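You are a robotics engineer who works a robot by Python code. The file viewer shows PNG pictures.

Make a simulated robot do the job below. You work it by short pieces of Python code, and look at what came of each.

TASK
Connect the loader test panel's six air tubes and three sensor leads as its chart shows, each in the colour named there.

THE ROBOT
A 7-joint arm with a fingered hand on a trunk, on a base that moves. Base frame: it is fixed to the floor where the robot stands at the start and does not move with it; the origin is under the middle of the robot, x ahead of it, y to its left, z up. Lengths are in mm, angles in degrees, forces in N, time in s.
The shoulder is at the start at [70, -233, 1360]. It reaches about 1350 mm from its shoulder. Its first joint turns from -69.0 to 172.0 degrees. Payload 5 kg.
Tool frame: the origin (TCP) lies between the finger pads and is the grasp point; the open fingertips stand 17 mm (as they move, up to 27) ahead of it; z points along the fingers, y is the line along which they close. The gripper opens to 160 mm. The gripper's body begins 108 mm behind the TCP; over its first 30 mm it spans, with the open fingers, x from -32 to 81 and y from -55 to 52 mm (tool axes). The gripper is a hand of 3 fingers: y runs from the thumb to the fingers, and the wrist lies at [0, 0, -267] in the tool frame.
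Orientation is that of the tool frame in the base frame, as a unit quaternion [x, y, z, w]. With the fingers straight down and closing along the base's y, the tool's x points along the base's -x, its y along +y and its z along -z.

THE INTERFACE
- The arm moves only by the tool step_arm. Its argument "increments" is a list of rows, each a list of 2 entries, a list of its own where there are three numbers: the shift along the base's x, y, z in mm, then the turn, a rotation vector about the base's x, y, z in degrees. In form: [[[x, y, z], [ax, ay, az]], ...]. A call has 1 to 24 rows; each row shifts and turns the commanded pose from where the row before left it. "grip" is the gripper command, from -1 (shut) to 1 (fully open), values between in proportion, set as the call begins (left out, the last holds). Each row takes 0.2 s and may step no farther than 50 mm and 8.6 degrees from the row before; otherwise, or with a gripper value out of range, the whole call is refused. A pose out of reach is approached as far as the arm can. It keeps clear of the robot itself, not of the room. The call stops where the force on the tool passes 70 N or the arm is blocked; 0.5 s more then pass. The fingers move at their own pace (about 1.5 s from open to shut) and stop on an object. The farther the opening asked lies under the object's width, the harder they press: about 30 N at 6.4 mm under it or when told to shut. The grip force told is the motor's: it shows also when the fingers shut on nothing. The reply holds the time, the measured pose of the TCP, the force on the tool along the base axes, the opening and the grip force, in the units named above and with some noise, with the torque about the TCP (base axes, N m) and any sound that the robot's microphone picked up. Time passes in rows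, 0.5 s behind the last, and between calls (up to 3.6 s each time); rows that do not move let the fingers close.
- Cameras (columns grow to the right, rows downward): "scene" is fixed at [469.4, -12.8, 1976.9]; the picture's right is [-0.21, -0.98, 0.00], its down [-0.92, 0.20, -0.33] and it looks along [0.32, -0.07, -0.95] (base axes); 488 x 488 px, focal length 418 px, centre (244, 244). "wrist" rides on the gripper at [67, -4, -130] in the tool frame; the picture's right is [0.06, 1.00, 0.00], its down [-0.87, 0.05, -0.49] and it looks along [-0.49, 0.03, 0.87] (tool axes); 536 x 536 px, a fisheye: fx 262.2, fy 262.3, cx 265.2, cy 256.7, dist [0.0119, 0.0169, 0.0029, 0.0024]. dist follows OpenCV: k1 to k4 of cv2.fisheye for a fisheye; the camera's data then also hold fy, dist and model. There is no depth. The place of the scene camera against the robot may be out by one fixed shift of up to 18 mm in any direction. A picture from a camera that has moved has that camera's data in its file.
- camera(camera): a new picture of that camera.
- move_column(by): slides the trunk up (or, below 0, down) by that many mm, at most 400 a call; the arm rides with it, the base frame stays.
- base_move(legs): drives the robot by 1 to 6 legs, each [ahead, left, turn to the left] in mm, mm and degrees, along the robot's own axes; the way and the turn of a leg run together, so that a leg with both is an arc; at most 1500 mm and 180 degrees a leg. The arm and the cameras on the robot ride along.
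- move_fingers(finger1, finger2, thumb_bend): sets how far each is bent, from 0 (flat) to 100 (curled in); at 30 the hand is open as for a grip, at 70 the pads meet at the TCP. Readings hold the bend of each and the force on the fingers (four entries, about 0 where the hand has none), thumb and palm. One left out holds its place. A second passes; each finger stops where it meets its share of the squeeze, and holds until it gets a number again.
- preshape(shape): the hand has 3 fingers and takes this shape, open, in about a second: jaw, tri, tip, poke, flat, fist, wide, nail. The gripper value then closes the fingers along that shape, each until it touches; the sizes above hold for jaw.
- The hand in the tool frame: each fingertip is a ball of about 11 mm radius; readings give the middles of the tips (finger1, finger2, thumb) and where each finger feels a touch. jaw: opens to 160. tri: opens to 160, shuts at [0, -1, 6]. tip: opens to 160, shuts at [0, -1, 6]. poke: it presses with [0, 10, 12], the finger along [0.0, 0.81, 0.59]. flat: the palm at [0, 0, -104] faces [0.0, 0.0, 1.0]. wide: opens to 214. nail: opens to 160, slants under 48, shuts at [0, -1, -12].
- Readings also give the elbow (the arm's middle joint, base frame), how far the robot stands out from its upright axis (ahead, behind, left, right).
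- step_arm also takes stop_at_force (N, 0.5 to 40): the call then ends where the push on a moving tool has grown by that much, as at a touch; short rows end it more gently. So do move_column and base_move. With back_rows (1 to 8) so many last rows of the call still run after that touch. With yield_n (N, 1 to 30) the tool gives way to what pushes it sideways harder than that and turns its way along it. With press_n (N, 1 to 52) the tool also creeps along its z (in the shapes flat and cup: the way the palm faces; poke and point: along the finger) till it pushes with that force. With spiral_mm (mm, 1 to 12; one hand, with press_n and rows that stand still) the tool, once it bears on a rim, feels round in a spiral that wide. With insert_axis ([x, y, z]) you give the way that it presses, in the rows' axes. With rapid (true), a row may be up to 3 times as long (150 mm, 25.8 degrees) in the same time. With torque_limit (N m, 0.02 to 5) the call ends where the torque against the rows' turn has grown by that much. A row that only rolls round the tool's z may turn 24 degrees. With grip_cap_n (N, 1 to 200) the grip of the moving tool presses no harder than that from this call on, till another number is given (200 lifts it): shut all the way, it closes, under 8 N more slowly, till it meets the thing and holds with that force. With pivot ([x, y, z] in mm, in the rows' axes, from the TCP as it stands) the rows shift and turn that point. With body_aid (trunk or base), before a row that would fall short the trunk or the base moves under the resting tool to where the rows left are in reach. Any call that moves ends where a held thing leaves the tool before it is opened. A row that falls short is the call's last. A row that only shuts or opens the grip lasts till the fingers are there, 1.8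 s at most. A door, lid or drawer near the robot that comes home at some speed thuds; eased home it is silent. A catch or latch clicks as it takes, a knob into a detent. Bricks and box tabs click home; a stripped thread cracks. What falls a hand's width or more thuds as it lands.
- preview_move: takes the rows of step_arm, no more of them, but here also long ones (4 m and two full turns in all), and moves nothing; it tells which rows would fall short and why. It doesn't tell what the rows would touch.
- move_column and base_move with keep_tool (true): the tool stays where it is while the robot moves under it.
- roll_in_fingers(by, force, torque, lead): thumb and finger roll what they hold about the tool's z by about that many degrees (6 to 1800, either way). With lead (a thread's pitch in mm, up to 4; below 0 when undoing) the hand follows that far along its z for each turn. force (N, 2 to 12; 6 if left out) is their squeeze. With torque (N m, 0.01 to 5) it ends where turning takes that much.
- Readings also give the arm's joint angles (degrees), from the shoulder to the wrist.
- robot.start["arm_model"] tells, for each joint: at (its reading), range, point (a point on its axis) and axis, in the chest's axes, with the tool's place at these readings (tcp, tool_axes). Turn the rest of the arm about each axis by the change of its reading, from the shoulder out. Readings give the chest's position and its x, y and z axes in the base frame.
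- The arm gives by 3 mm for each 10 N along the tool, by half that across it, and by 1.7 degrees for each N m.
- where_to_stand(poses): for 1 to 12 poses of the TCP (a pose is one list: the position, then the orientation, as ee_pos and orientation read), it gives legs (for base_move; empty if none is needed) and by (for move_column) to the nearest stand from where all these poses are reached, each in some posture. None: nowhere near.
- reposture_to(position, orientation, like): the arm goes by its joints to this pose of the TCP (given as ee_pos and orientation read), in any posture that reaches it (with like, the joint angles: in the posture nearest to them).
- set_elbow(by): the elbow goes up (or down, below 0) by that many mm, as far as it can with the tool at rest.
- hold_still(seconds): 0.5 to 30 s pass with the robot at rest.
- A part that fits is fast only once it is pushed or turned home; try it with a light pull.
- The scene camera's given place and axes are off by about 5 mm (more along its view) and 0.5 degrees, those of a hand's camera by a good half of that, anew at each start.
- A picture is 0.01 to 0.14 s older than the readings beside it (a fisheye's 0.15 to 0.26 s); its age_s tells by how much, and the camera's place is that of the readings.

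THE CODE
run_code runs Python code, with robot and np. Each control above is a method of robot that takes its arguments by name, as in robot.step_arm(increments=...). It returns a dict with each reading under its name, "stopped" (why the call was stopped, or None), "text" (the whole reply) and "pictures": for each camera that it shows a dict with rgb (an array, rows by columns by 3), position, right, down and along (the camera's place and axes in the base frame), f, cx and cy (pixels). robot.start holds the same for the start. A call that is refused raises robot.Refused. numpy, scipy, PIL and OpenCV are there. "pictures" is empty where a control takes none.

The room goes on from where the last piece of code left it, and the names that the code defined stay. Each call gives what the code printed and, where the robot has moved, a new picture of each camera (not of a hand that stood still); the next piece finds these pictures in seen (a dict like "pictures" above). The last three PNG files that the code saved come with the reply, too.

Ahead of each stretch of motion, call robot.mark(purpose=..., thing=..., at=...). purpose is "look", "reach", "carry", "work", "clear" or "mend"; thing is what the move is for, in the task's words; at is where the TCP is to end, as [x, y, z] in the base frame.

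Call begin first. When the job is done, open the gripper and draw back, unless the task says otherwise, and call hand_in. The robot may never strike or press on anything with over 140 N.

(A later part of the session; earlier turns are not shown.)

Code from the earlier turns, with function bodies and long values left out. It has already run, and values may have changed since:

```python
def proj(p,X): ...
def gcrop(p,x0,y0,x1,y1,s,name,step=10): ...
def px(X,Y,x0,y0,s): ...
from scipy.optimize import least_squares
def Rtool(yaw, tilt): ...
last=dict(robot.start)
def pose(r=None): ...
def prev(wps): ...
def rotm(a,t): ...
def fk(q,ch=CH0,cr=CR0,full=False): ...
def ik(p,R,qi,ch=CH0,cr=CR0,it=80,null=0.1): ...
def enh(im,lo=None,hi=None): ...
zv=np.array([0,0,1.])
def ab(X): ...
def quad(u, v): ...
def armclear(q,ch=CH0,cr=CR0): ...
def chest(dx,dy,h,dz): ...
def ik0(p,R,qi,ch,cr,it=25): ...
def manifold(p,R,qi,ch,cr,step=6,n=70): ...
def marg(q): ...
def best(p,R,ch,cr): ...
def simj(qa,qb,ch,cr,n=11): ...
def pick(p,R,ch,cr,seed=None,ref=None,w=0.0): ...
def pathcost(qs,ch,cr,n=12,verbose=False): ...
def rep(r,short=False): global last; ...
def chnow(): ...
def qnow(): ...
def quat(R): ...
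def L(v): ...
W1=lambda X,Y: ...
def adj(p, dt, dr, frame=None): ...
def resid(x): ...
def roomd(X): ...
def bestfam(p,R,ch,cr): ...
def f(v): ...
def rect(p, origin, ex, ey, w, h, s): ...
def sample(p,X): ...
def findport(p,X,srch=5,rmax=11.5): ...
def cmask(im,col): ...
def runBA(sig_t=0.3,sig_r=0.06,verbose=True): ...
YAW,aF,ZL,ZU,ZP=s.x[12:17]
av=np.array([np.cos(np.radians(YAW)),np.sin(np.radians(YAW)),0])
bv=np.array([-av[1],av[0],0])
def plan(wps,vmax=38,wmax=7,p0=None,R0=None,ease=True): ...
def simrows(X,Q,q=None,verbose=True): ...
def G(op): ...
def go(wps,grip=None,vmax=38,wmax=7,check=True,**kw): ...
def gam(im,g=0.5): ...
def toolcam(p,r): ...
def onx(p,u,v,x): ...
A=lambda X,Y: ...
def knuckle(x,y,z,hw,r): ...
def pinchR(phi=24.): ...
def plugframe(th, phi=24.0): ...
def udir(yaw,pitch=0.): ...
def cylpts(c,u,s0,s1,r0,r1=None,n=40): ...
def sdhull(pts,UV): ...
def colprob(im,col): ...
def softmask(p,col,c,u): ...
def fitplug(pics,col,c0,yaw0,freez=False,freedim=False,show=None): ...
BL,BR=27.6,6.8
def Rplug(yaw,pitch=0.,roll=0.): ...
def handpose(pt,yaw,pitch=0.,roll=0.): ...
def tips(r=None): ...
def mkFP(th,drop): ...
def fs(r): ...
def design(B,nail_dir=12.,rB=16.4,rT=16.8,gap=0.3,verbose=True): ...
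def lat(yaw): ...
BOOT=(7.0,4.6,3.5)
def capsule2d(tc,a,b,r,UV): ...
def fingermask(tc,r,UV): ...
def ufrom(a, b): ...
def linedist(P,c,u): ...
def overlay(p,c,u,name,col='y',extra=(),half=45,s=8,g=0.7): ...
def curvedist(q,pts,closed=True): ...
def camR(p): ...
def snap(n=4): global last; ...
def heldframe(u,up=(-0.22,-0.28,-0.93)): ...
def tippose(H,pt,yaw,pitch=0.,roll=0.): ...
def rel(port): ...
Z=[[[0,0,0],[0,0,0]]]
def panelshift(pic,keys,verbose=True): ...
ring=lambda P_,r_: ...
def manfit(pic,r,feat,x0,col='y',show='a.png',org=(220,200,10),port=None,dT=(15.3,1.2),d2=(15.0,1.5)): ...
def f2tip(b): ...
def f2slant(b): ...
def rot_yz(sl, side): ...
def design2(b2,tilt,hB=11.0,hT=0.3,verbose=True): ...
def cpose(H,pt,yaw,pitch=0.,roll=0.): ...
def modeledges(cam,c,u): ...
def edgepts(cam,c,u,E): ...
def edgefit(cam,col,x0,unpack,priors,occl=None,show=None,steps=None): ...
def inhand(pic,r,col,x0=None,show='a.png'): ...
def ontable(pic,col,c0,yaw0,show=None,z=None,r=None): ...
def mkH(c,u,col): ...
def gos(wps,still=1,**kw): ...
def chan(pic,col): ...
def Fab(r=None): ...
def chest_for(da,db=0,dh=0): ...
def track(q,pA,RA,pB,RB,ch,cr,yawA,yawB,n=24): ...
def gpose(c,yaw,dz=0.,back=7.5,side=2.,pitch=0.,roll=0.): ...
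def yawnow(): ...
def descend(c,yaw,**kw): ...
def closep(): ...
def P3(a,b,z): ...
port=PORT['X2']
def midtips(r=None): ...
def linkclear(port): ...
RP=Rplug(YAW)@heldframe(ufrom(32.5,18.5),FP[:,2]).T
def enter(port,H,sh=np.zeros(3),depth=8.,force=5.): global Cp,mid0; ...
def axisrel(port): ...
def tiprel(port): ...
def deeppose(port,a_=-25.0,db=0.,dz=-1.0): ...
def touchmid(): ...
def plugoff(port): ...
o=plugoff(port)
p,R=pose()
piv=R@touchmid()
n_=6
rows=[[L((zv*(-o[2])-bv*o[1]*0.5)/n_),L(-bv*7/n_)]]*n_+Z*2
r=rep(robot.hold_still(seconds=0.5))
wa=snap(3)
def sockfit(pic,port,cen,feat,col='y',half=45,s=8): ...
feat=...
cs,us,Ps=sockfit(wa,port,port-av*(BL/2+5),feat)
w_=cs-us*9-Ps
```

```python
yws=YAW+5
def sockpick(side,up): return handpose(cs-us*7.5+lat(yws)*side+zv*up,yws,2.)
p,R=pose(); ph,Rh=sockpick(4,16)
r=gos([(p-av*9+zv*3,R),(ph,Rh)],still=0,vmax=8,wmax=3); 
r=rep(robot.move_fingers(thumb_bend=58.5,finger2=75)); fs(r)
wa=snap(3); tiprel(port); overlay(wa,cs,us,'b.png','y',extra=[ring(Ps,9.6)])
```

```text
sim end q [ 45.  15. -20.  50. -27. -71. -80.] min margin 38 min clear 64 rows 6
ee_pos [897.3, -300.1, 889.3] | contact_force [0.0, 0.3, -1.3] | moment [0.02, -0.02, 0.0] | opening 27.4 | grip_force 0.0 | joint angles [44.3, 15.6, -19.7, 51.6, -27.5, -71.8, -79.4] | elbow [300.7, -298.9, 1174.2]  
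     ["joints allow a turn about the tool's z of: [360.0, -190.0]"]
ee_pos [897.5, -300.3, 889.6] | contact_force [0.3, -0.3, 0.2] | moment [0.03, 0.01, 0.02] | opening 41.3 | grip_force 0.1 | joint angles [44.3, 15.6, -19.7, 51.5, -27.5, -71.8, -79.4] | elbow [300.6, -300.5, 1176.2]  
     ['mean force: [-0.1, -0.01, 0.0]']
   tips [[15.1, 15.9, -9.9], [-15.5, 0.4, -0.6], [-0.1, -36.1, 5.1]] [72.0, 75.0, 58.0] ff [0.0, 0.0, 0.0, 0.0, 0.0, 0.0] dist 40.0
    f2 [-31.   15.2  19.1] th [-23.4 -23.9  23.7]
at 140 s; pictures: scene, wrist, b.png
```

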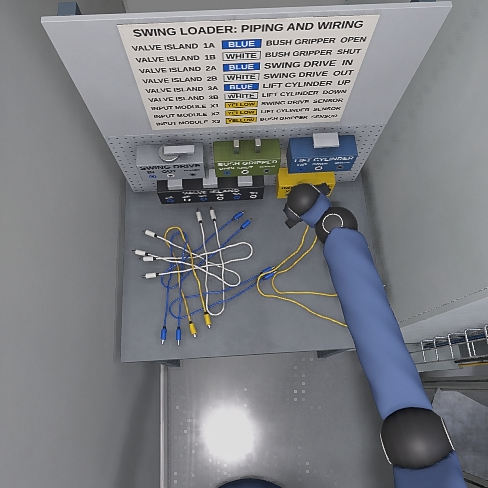

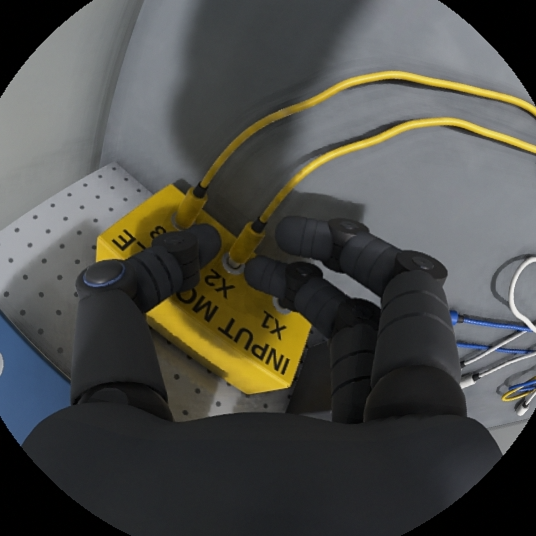

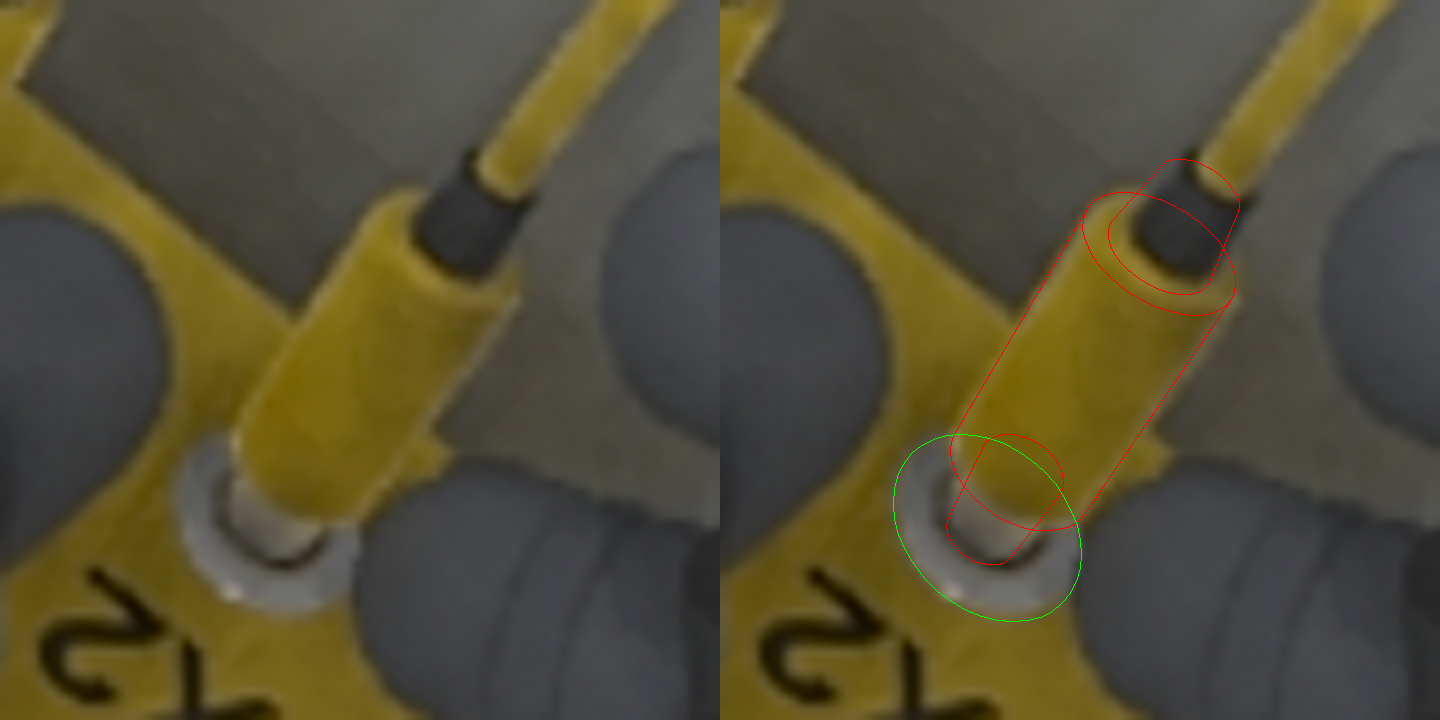

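```python
feat={'sil':[(296,318),(330,265),(365,210),(255,385),(405,189),(385,490),(450,400),(500,328)],'front':[(237,440),(245,478),(280,513),(320,524),(350,518)],'boot':[(412,235),(430,265),(470,282),(495,272)],'ring':[(174,500),(188,555),(232,598),(290,615),(335,603),(195,445)]}
cs,us,Ps=sockfit(wa,port,cs,feat)
w_=cs-us*9-Ps; print(w_@av,w_@bv,w_[2])
```

```text
gap,yaw,pitch,db,dz [7.84 7.1  7.75 0.73 0.52] sd [0.48 0.33 1.1  0.14 0.2 ] cost 16.793258275419426
-30.107034402339824 -3.9379499287176216 -4.333515661031811
at 140 s; pictures: a.png
```

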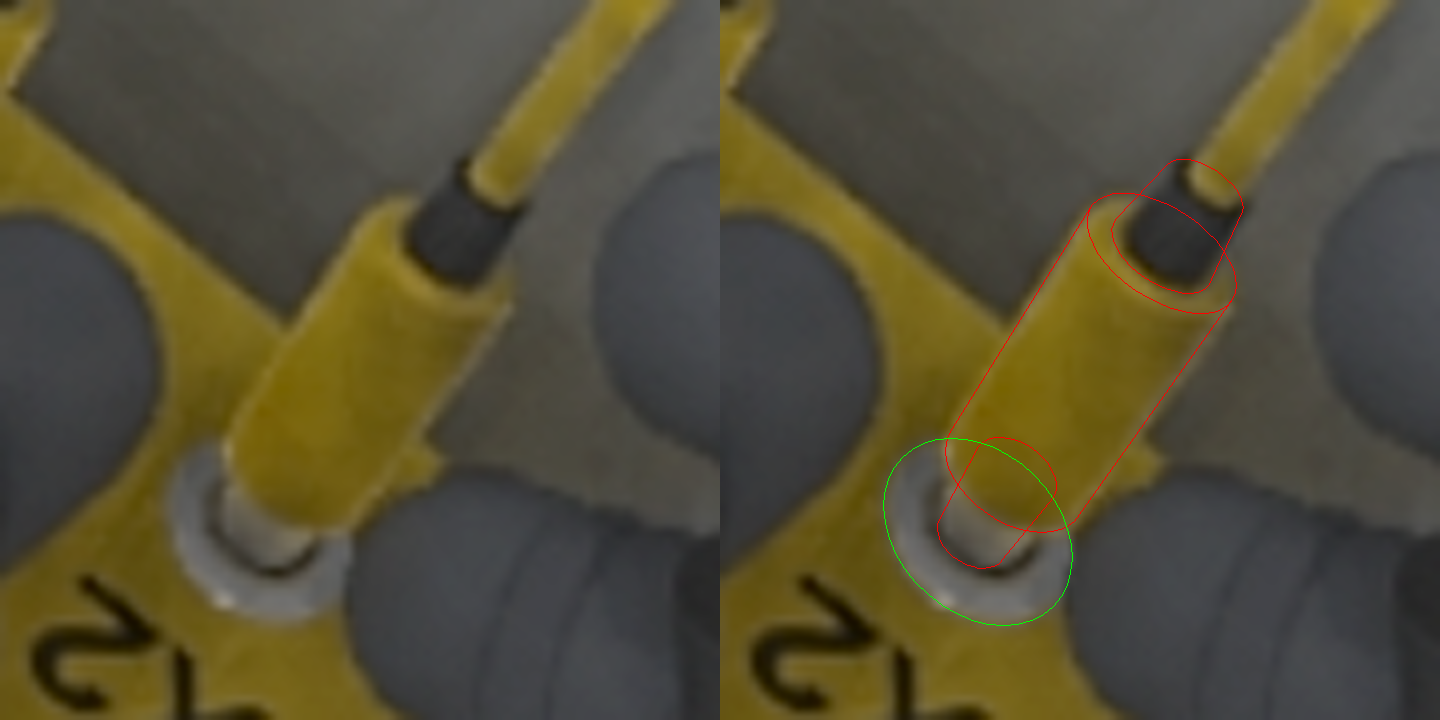

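```python
r=gos([sockpick(4,5),sockpick(3.5,-1),sockpick(3,-2.5)],still=1,vmax=6,wmax=3,stop_at_force=3)
r=rep(robot.move_fingers(thumb_bend=64)); fs(r)
wa=snap(1); tiprel(port); overlay(wa,cs,us,'b.png','y',extra=[ring(Ps,9.6)])
r=rep(robot.move_fingers(finger2=78.5)); fs(r); Fab(r)
wa=snap(1); tiprel(port); overlay(wa,cs,us,'a.png','y',extra=[ring(Ps,9.6)])
```

```text
sim end q [ 45.  15. -21.  48. -26. -68. -80.] min margin 38 min clear 68 rows 6
ee_pos [899.4, -298.7, 870.8] | contact_force [-0.3, -0.5, -0.6] | moment [0.02, 0.05, -0.02] | opening 41.3 | grip_force 0.1 | joint angles [44.8, 15.5, -21.4, 48.8, -26.1, -69.3, -79.6] | elbow [302.9, -303.1, 1179.5]  
     ["joints allow a turn about the tool's z of: [360.0, -190.0]"]
ee_pos [899.1, -298.6, 870.6] | contact_force [0.4, -0.8, -0.8] | moment [-0.01, -0.02, -0.03] | opening 29.0 | grip_force 7.6 | joint angles [44.8, 15.5, -21.4, 48.8, -26.1, -69.3, -79.6] | elbow [303.8, -300.6, 1175.0]  
     ['mean force: [0.27, -0.4, 0.1]', 'touch: [-, [-9.5, -3.0, 7.4], [-5.2, -15.1, 5.9]]']
   tips [[15.1, 15.9, -9.9], [-15.1, 2.5, -0.3], [-0.3, -23.3, 4.5]] [72.0, 74.0, 64.0] ff [0.1, 6.9, 0.0, 0.1, 7.3, 0.1] dist 30.1
    f2 [-30.   17.2  -2.2] th [-27.5 -12.8  -0.4] touch-f2 [-29.1   8.1  -8.4] touch-th [-27.1  -3.7  -3.6]
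ee_pos [899.4, -298.7, 870.9] | contact_force [-0.1, -0.1, -0.6] | moment [0.04, 0.01, 0.0] | opening 33.6 | grip_force 9.1 | joint angles [44.8, 15.5, -21.4, 48.8, -26.2, -69.3, -79.6] | elbow [302.8, -300.1, 1177.4]  
     ['mean force: [-1.35, 0.19, -0.16]', 'touch: [-, [-9.5, -6.7, 7.1], [-4.1, -19.6, 5.7]]']
   tips [[15.1, 15.9, -9.9], [-14.8, -0.2, -3.8], [-0.1, -27.0, 4.8]] [72.0, 76.0, 63.0] ff [0.1, 9.2, 0.0, 0.1, 9.2, 0.1] dist 31.8
   F mean a,b,z [-1.4 -0.  -0.2] now [-0.1 -0.1 -0.6]
    f2 [-30.   15.4   2.2] th [-25.6 -16.    0.8] touch-f2 [-27.2   5.2  -6.6] touch-th [-25.7  -7.9  -1.8]
at 144 s; pictures: scene, wrist, b.png, a.png
```

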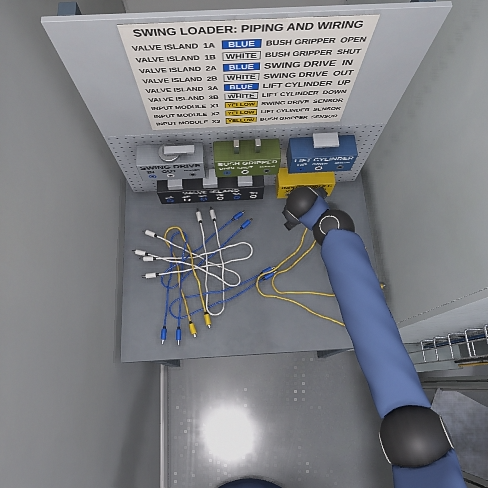

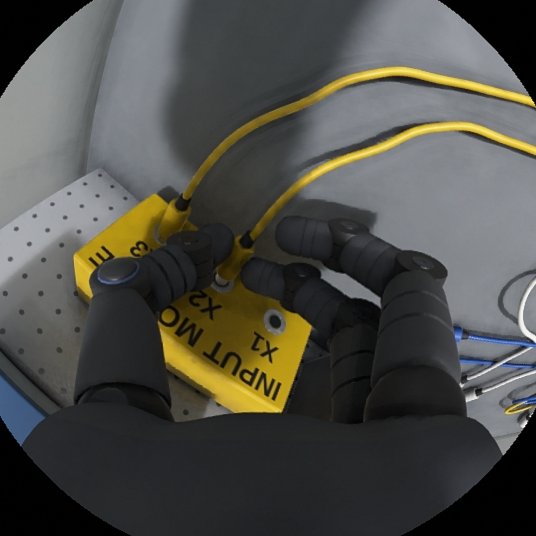

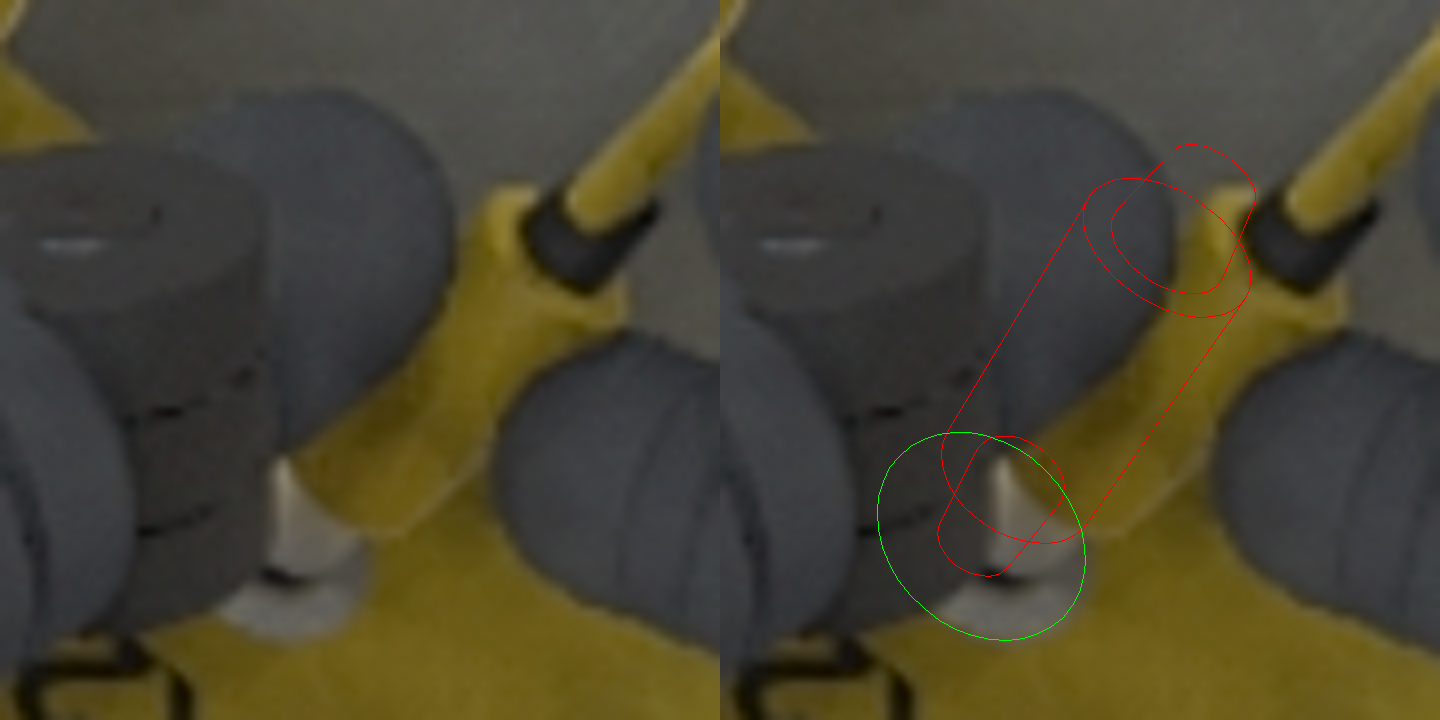

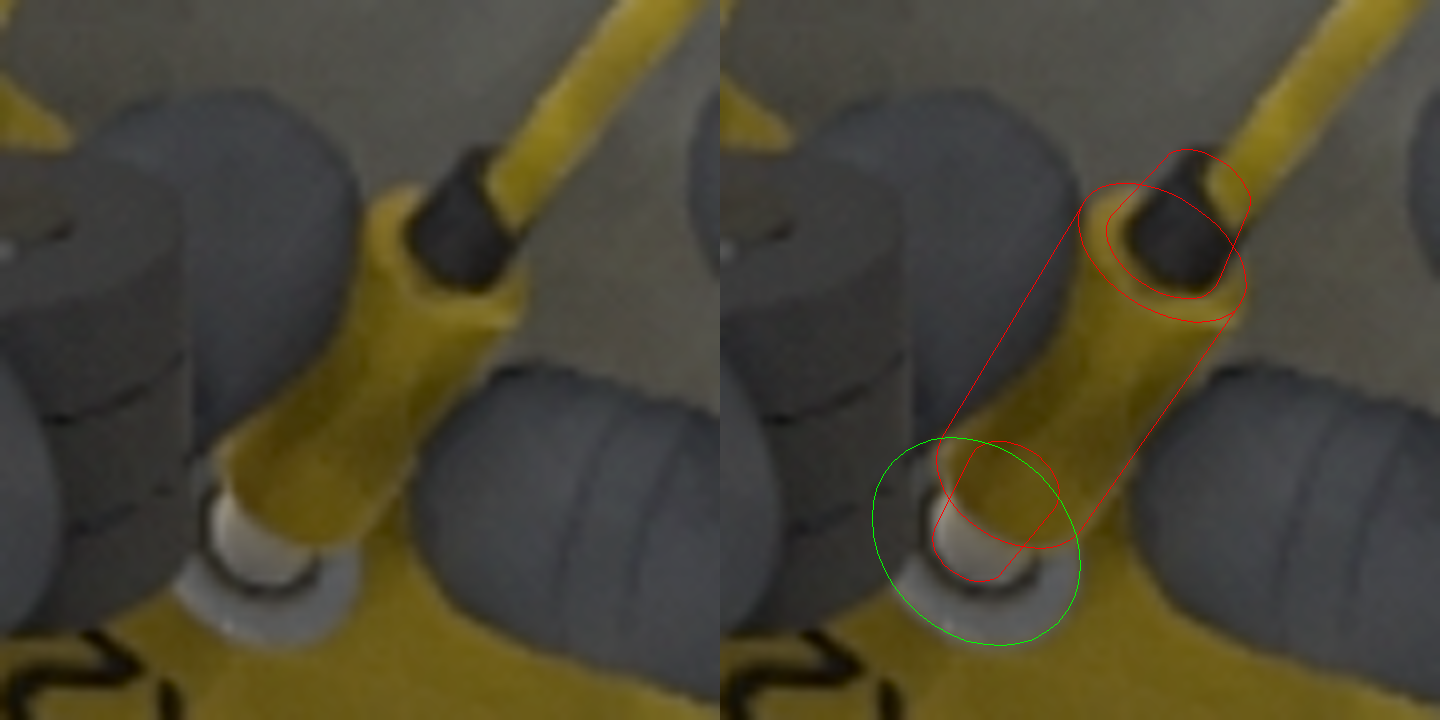

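```python
p,R=pose()
r=rep(robot.step_arm(increments=[[L(-av*5),[0,0,0]]]*3)); fs(r)
r=rep(robot.move_fingers(thumb_bend=67)); fs(r)
r=rep(robot.hold_still(seconds=1.0)); fs(r)
wa=snap(2); tiprel(port); c,u,xh=inhand(wa,last,'y')
```

```text
ee_pos [883.8, -298.2, 870.3] | contact_force [0.9, 0.4, -0.1] | moment [0.01, 0.0, -0.04] | opening 28.1 | grip_force 16.3 | joint angles [42.5, 16.1, -20.3, 52.9, -27.4, -71.1, -78.5] | elbow [285.1, -303.3, 1165.3]  
     ['touch: [-, [-8.8, -2.3, 7.7], [-4.0, -14.4, 6.4]]', "joints allow a turn about the tool's z of: [360.0, -200.0]"]
   tips [[15.1, 15.9, -9.9], [-14.9, 2.6, -1.1], [0.1, -21.4, 3.5]] [72.0, 74.0, 64.0] ff [0.0, 15.8, 0.0, 0.1, 15.9, 0.0] dist 28.7
ee_pos [883.8, -298.3, 870.4] | contact_force [-0.7, 0.3, -0.6] | moment [0.01, -0.01, 0.01] | opening 26.3 | grip_force 15.1 | joint angles [42.5, 16.1, -20.3, 52.8, -27.4, -71.2, -78.5] | elbow [286.0, -305.7, 1163.9]  
     ['mean force: [-0.03, 0.22, 0.2]', 'touch: [-, [-8.7, 2.1, 10.8], [-3.6, -10.6, 8.9]]']
   tips [[15.1, 15.9, -9.9], [-14.3, 6.9, 0.4], [-0.5, -17.4, 7.6]] [72.0, 73.0, 69.0] ff [0.0, 15.4, 0.1, 0.1, 15.4, 0.0] dist 28.9
ee_pos [883.8, -298.3, 870.4] | contact_force [-0.4, 0.6, -0.4] | moment [0.01, 0.03, -0.01] | opening 24.4 | grip_force 15.1 | joint angles [42.5, 16.1, -20.3, 52.9, -27.4, -71.2, -78.5] | elbow [286.0, -305.7, 1163.9]  
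     ['mean force: [-0.11, -0.16, -0.15]', 'touch: [-, [-9.0, 2.6, 11.0], [-3.9, -8.3, 8.1]]']
   tips [[15.1, 15.9, -9.9], [-14.2, 7.7, 1.6], [0.0, -16.2, 6.9]] [72.0, 72.0, 70.0] ff [0.0, 15.7, 0.0, 0.1, 15.5, 0.1] dist 28.3
    f2 [-47.9  19.1  -5.8] th [-45.6  -9.1  -5. ] touch-f2 [-46.2  10.3 -13.6] touch-th [-46.   -0.8  -8.1]
inhand c [-12.38  -5.89  11.81] phi,tilt [33.53  8.33] sd [0.55 0.16 0.91 0.63 1.11] dT 16.0 d2 15.4 s_T -19.1 s_2 -21.2 tip [-32.84 -19.44  15.4 ] {'boot': 17, 'front': 7, 'back': 5, 'sil': 7} rms 0.38
at 147 s; pictures: scene, wrist, a.png
```

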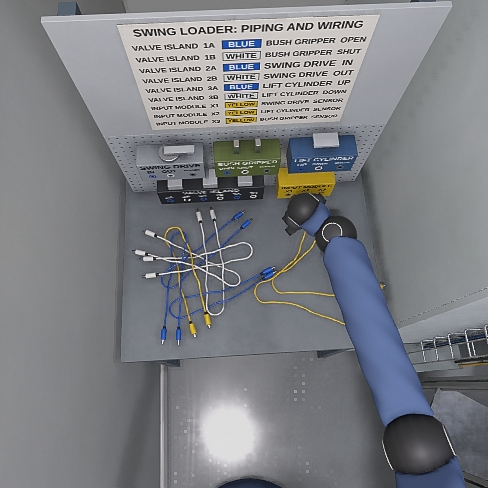

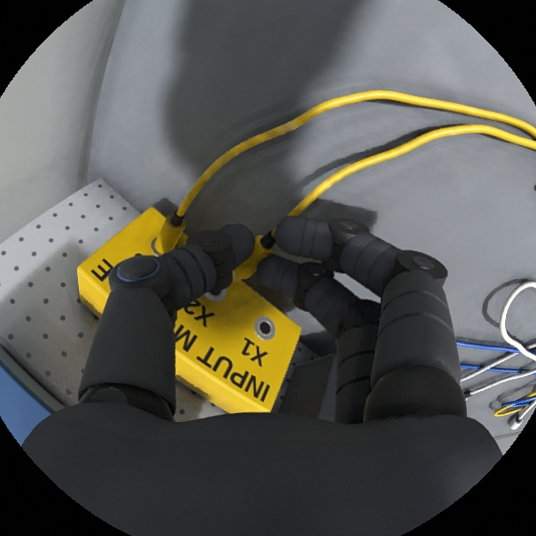

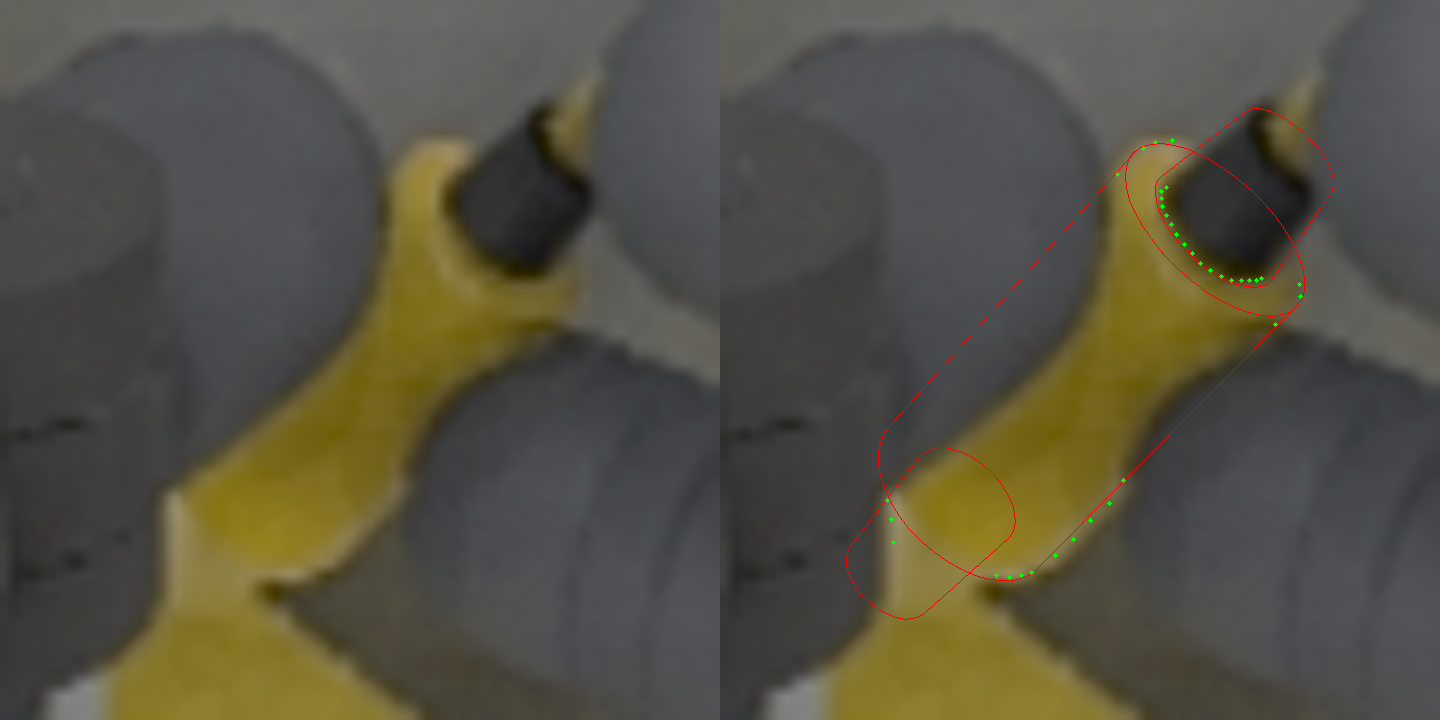

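```python
r=rep(robot.move_fingers(finger2=81)); fs(r)
r=rep(robot.hold_still(seconds=1.0)); fs(r)
wa=snap(2); tiprel(port); c,u,xh=inhand(wa,last,'y')
```

```text
ee_pos [883.8, -298.3, 870.4] | contact_force [-0.1, -0.4, -0.1] | moment [0.0, 0.01, 0.0] | opening 30.0 | grip_force 11.9 | joint angles [42.5, 16.1, -20.3, 52.9, -27.4, -71.2, -78.5] | elbow [286.0, -305.7, 1163.9]  
     ['mean force: [-0.02, 0.15, -0.14]', 'touch: [-, [-9.3, -4.3, 8.0], [-3.9, -16.3, 4.6]]']
   tips [[15.1, 15.9, -9.9], [-14.4, 1.0, -2.2], [0.3, -24.2, 4.0]] [72.0, 75.0, 64.0] ff [0.1, 12.1, 0.1, 0.0, 11.9, 0.1] dist 29.8
ee_pos [883.8, -298.3, 870.4] | contact_force [0.1, 0.2, 0.2] | moment [-0.02, 0.02, 0.01] | opening 28.4 | grip_force 13.4 | joint angles [42.5, 16.1, -20.3, 52.9, -27.4, -71.2, -78.5] | elbow [286.0, -305.7, 1163.9]  
     ['mean force: [0.06, -0.47, 0.06]', 'touch: [-, [-9.1, -1.7, 9.1], [-3.5, -14.0, 5.5]]']
   tips [[15.1, 15.9, -9.9], [-14.6, 2.7, -0.3], [0.7, -22.4, 5.0]] [72.0, 74.0, 65.0] ff [0.1, 13.3, 0.1, 0.0, 13.0, 0.0] dist 29.9
    f2 [-45.8  15.7  -2.2] th [-43.9 -14.1  -1.2] touch-f2 [-44.7   7.3 -10.3] touch-th [-44.4  -5.1  -3.8]
inhand c [-12.44 -12.16   7.22] phi,tilt [34.33  3.21] sd [0.77 0.19 1.21 0.64 1.75] dT 16.0 d2 15.3 s_T -19.0 s_2 -20.8 tip [-32.89 -26.12   8.61] {'boot': 17, 'front': 7, 'back': 5, 'sil': 6} rms 0.56
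at 149 s; pictures: scene, wrist, a.png
```

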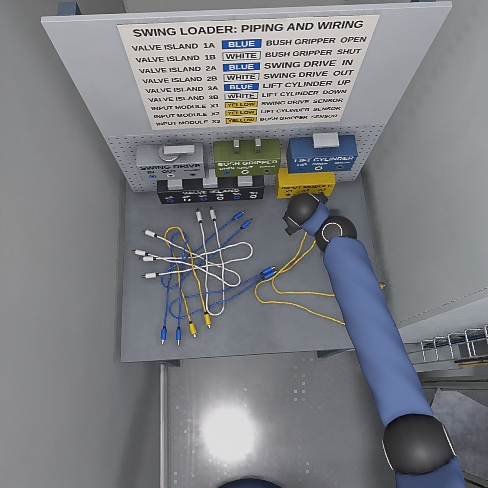

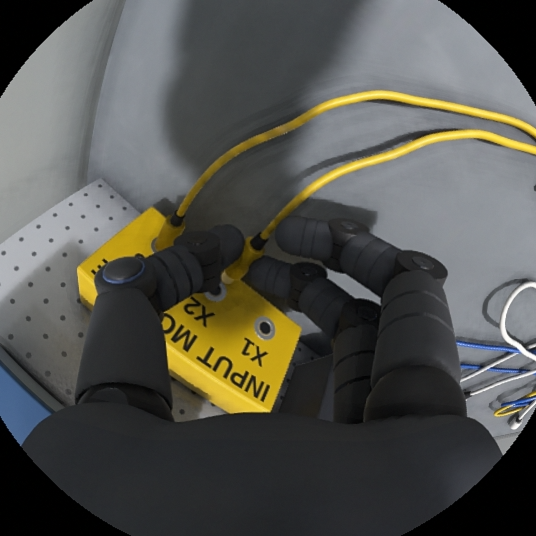

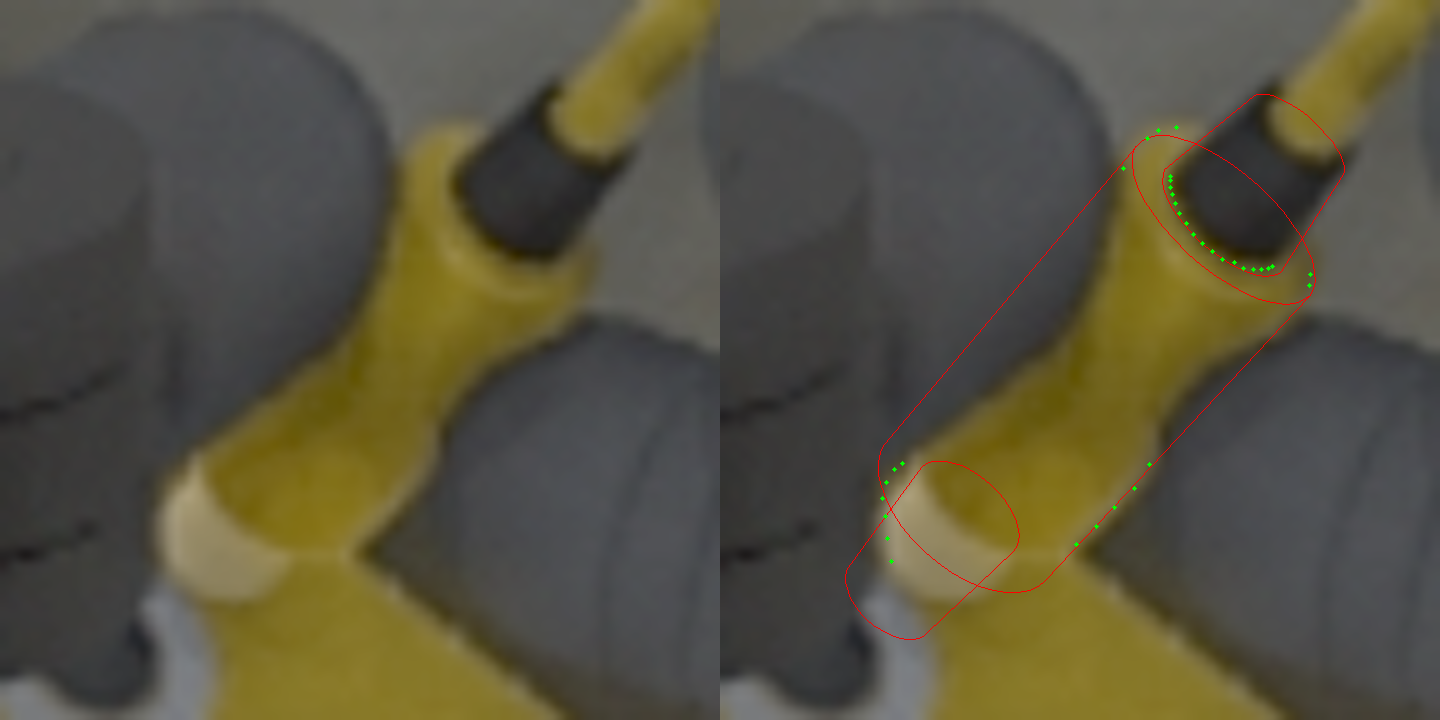

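```python
r=rep(robot.move_fingers(thumb_bend=68,finger2=80)); fs(r)
r=rep(robot.hold_still(seconds=1.0)); fs(r)
wa=snap(2); tiprel(port); gcrop(gam(wa['rgb'],0.6),210,210,290,290,12,'a.png')
```

```text
ee_pos [883.8, -298.3, 870.4] | contact_force [-0.3, -1.8, -0.6] | moment [0.02, 0.02, 0.02] | opening 22.3 | grip_force 17.8 | joint angles [42.5, 16.1, -20.3, 52.9, -27.4, -71.2, -78.5] | elbow [286.0, -305.7, 1163.9]  
     ['mean force: [-0.06, 0.03, -0.12]', 'touch: [-, [-9.6, 5.5, 10.2], [-4.3, -6.6, 7.8]]']
   tips [[15.1, 15.9, -9.9], [-14.4, 8.3, 1.5], [0.6, -13.6, 6.1]] [72.0, 72.0, 70.0] ff [0.0, 18.9, 0.0, 0.1, 17.2, 0.0] dist 26.9
ee_pos [883.8, -298.3, 870.4] | contact_force [0.8, 0.5, 0.3] | moment [-0.03, 0.0, -0.01] | opening 22.3 | grip_force 16.7 | joint angles [42.5, 16.1, -20.3, 52.9, -27.4, -71.2, -78.5] | elbow [286.0, -305.7, 1163.9]  
     ['mean force: [-0.29, 0.2, -0.01]', 'touch: [-, [-10.3, 4.3, 8.2], [-3.8, -7.3, 7.9]]']
   tips [[15.1, 15.9, -9.9], [-14.4, 8.3, 1.5], [-0.3, -14.6, 4.9]] [72.0, 72.0, 69.0] ff [0.0, 17.8, 0.0, 0.0, 15.7, 0.1] dist 27.1
    f2 [-48.1  19.7  -5.8] th [-46.9  -7.3  -3.7] touch-f2 [-47.   12.9 -11.4] touch-th [-46.6  -0.   -8.3]
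at 151 s; pictures: scene, wrist, a.png
```

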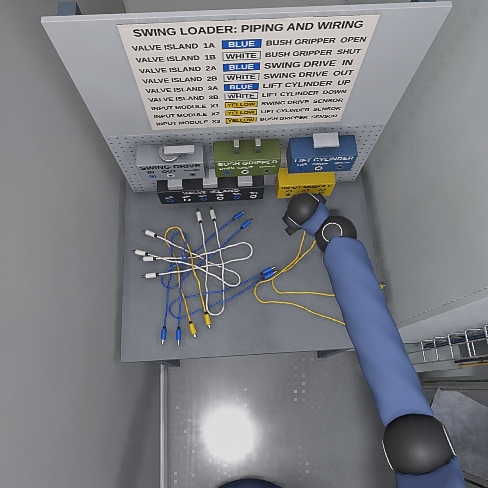

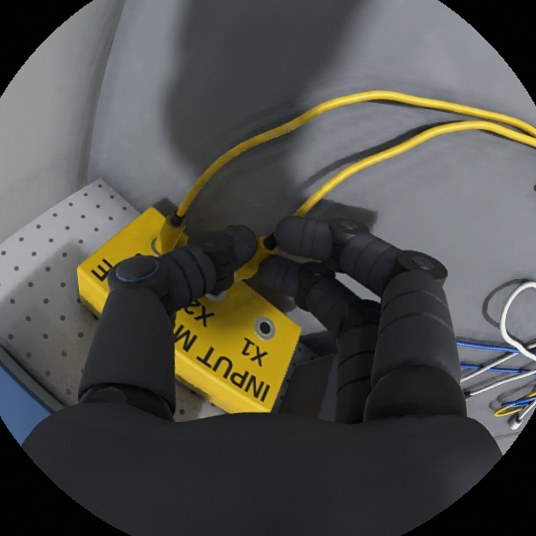

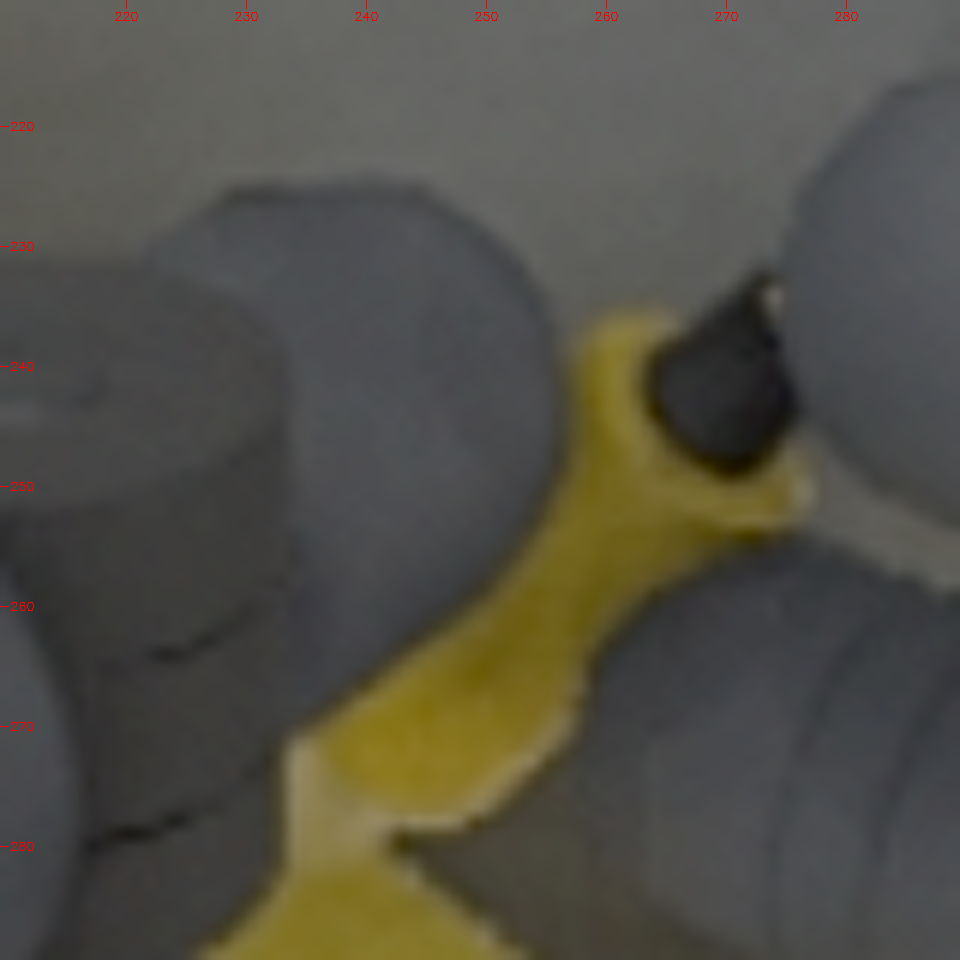

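```python
feat={'boot':[(647,385),(660,430),(690,460),(735,476),(775,460)],'back':[(585,338),(620,316),(660,319),(811,490),(797,520)],'front':[(325,742),(350,785),(400,819),(450,826)],'sil':[(490,805),(530,769),(573,724)]}
c,u,xh=manfit(wa,last,feat,[-12,-4,10,33,14],org=(210,210,12),dT=(15.0,1.0),d2=(14.7,1.0))
H=mkH(c,u,'y'); rel(port); sh=panelshift(wa,['X2','X1'])
print(touchmid(),linedist(touchmid(),c,u))
c_,u_,x_=inhand(wa,last,'y',x0=xh,show='b.png')
```

```text
c [-11.92  -3.96  11.02] phi,tilt [33.78 10.94] sd [0.6  0.11 0.97 0.53 0.91] dT 16.2 d2 14.3 s_T -18.6 s_2 -20.3 tip [-32.16 -17.5   15.73] cost 10.4
   tip rel. port: along -16.3 left 6.6 up -6.4 | yaw -0.2 pitch 10.2
   panel shift a,b,z [-0.36  0.4  -0.3 ] sd [0.99 0.25 0.64] ['X1'] cost 0.1
[-7.05 -1.5   8.05] 2.002449213958894
inhand c [-12.42  -4.28  11.87] phi,tilt [34.35 10.41] sd [0.57 0.15 0.99 0.61 0.89] dT 16.5 d2 14.7 s_T -19.2 s_2 -21.0 tip [-32.56 -18.04  16.36] {'boot': 17, 'front': 6, 'back': 6, 'sil': 6} rms 0.30
at 151 s; pictures: a.png, b.png
```

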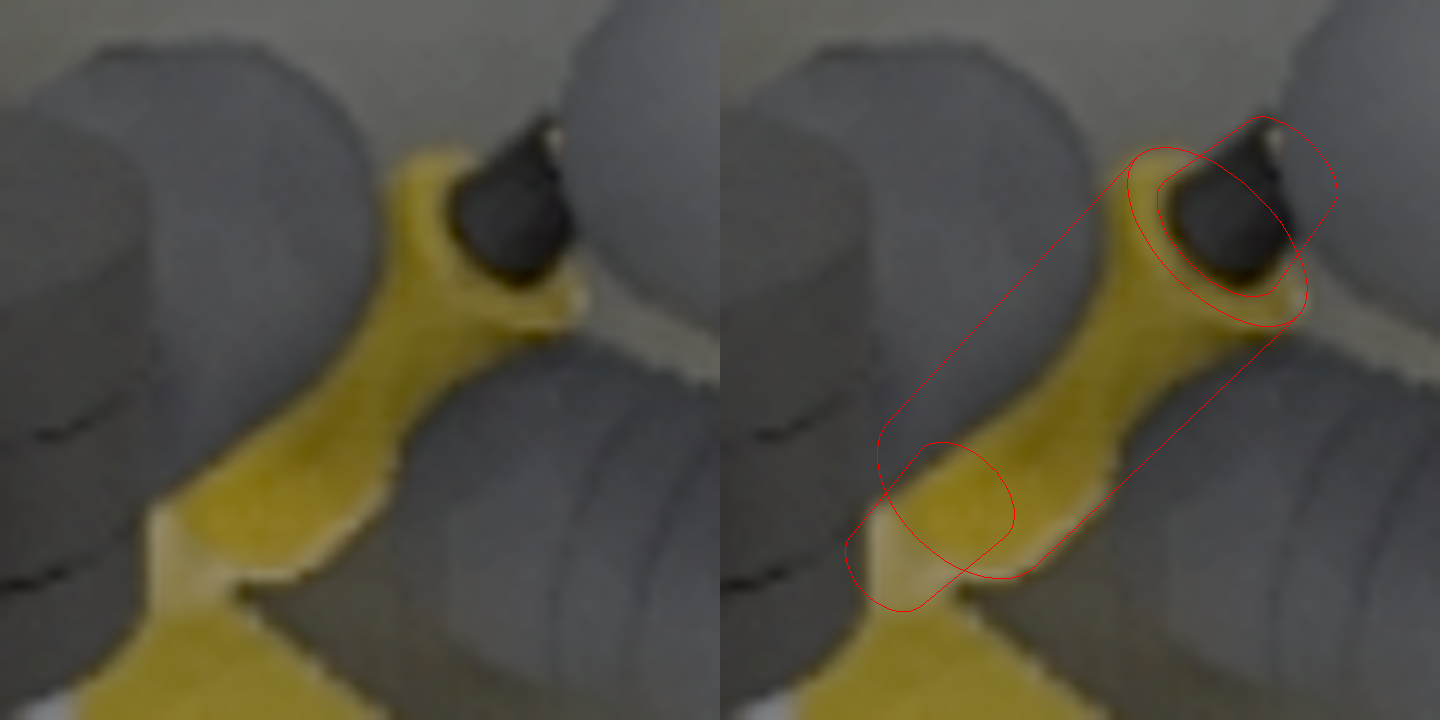

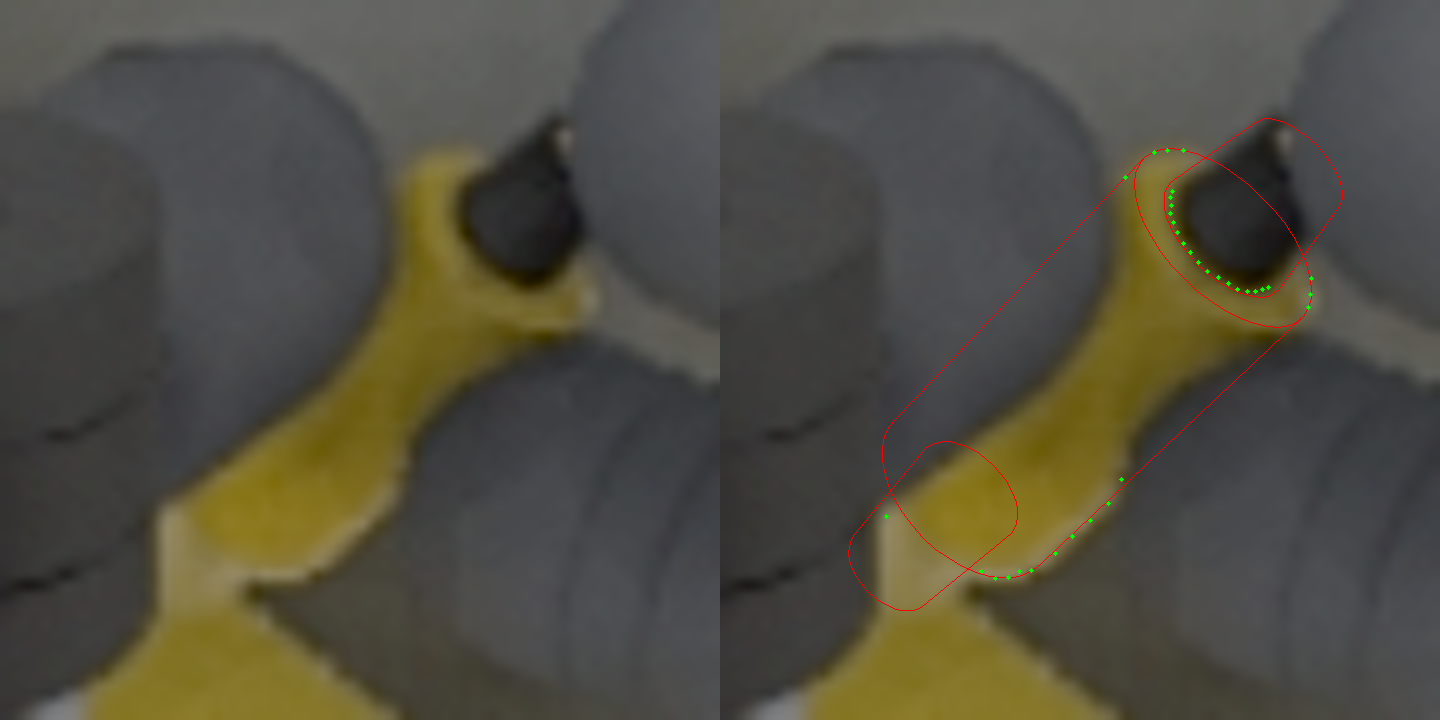

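```python
def enter(port,H,sh=np.zeros(3),depth=8.,force=6.,pitch=0.):
    global Cp,mid0
    mid0=midtips(); Cp=H['c']+H['u']*((mid0-H['c'])@H['u']); Lp=(H['tip']-Cp)@H['u']
    pt=port+sh-av*(sh@av)
    w1=tippose(H,pt-av*5,YAW,pitch); w2=tippose(H,pt+av*1.5,YAW,pitch); w3=(pt+av*(depth-Lp)-RP@Cp,RP)
    rows1,X,Q=plan([w1],vmax=5,wmax=2,ease=False)
    rows2,X,Q=plan([w2],vmax=3.3,wmax=2,p0=w1[0],R0=w1[1],ease=False)
    rows3,X,Q=plan([w3],vmax=1.7,wmax=2,p0=w2[0],R0=w2[1],ease=False)
    r=rep(robot.step_arm(increments=rows1+rows2+rows3+Z,stop_at_force=force)); fs(r); Fab(r)
    return r
robot.mark(purpose='work',thing='second yellow sensor lead plug into INPUT MODULE X2',at=L(tippose(H,port+av*11,YAW)[0]))
r=enter(port,H,sh*0.5,pitch=2.5)
wa=snap(2); axisrel(port); tiprel(port); plugoff(port)
overlay(wa,port-av*(BL/2+4),av,'a.png','y',extra=[ring(port,9.6)])
```

```text
ee_pos [906.0, -307.2, 880.1] | contact_force [0.3, -0.1, -0.8] | moment [-0.01, 0.02, 0.01] | opening 21.3 | grip_force 17.3 | joint angles [47.7, 14.7, -19.9, 44.7, -28.4, -71.0, -80.6] | elbow [323.5, -295.5, 1200.2] | STOP stopped in row 11: the force on the tool changed by as much as was asked; the commanded pose now lies on the row's line, as far along as the tool got
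     ['touch: [-, [-10.3, 4.4, 8.9], [-3.6, -6.1, 7.4]]', "joints allow a turn about the tool's z of: [360.0, -190.0]", "stopped in row 11: the force on the tool changed by as much as was asked; the commanded pose now lies on the row's line, as far along as the tool got"]
   tips [[15.1, 15.9, -9.9], [-14.4, 8.3, 1.5], [-0.3, -14.6, 4.9]] [72.0, 72.0, 69.0] ff [0.0, 18.7, 0.0, 0.1, 15.1, 0.1] dist 27.1
   F mean a,b,z [ 0.3 -0.1 -0.8] now [ 0.3 -0.1 -0.8]
   pinch rel. axis a,b,z [-23.1  -0.3  -1.9] depth if no slip 7.4 link clear 10.1 turn left 0.5
    f2 [-24.7  12.7   4. ] th [-23.3 -14.3   6.3] touch-f2 [-23.7   5.8  -2.2] touch-th [-24.2  -6.1   1.6]
   touch mid rel. axis [-23.9  -0.1  -0.3]
at 154 s; pictures: scene, wrist, a.png
```

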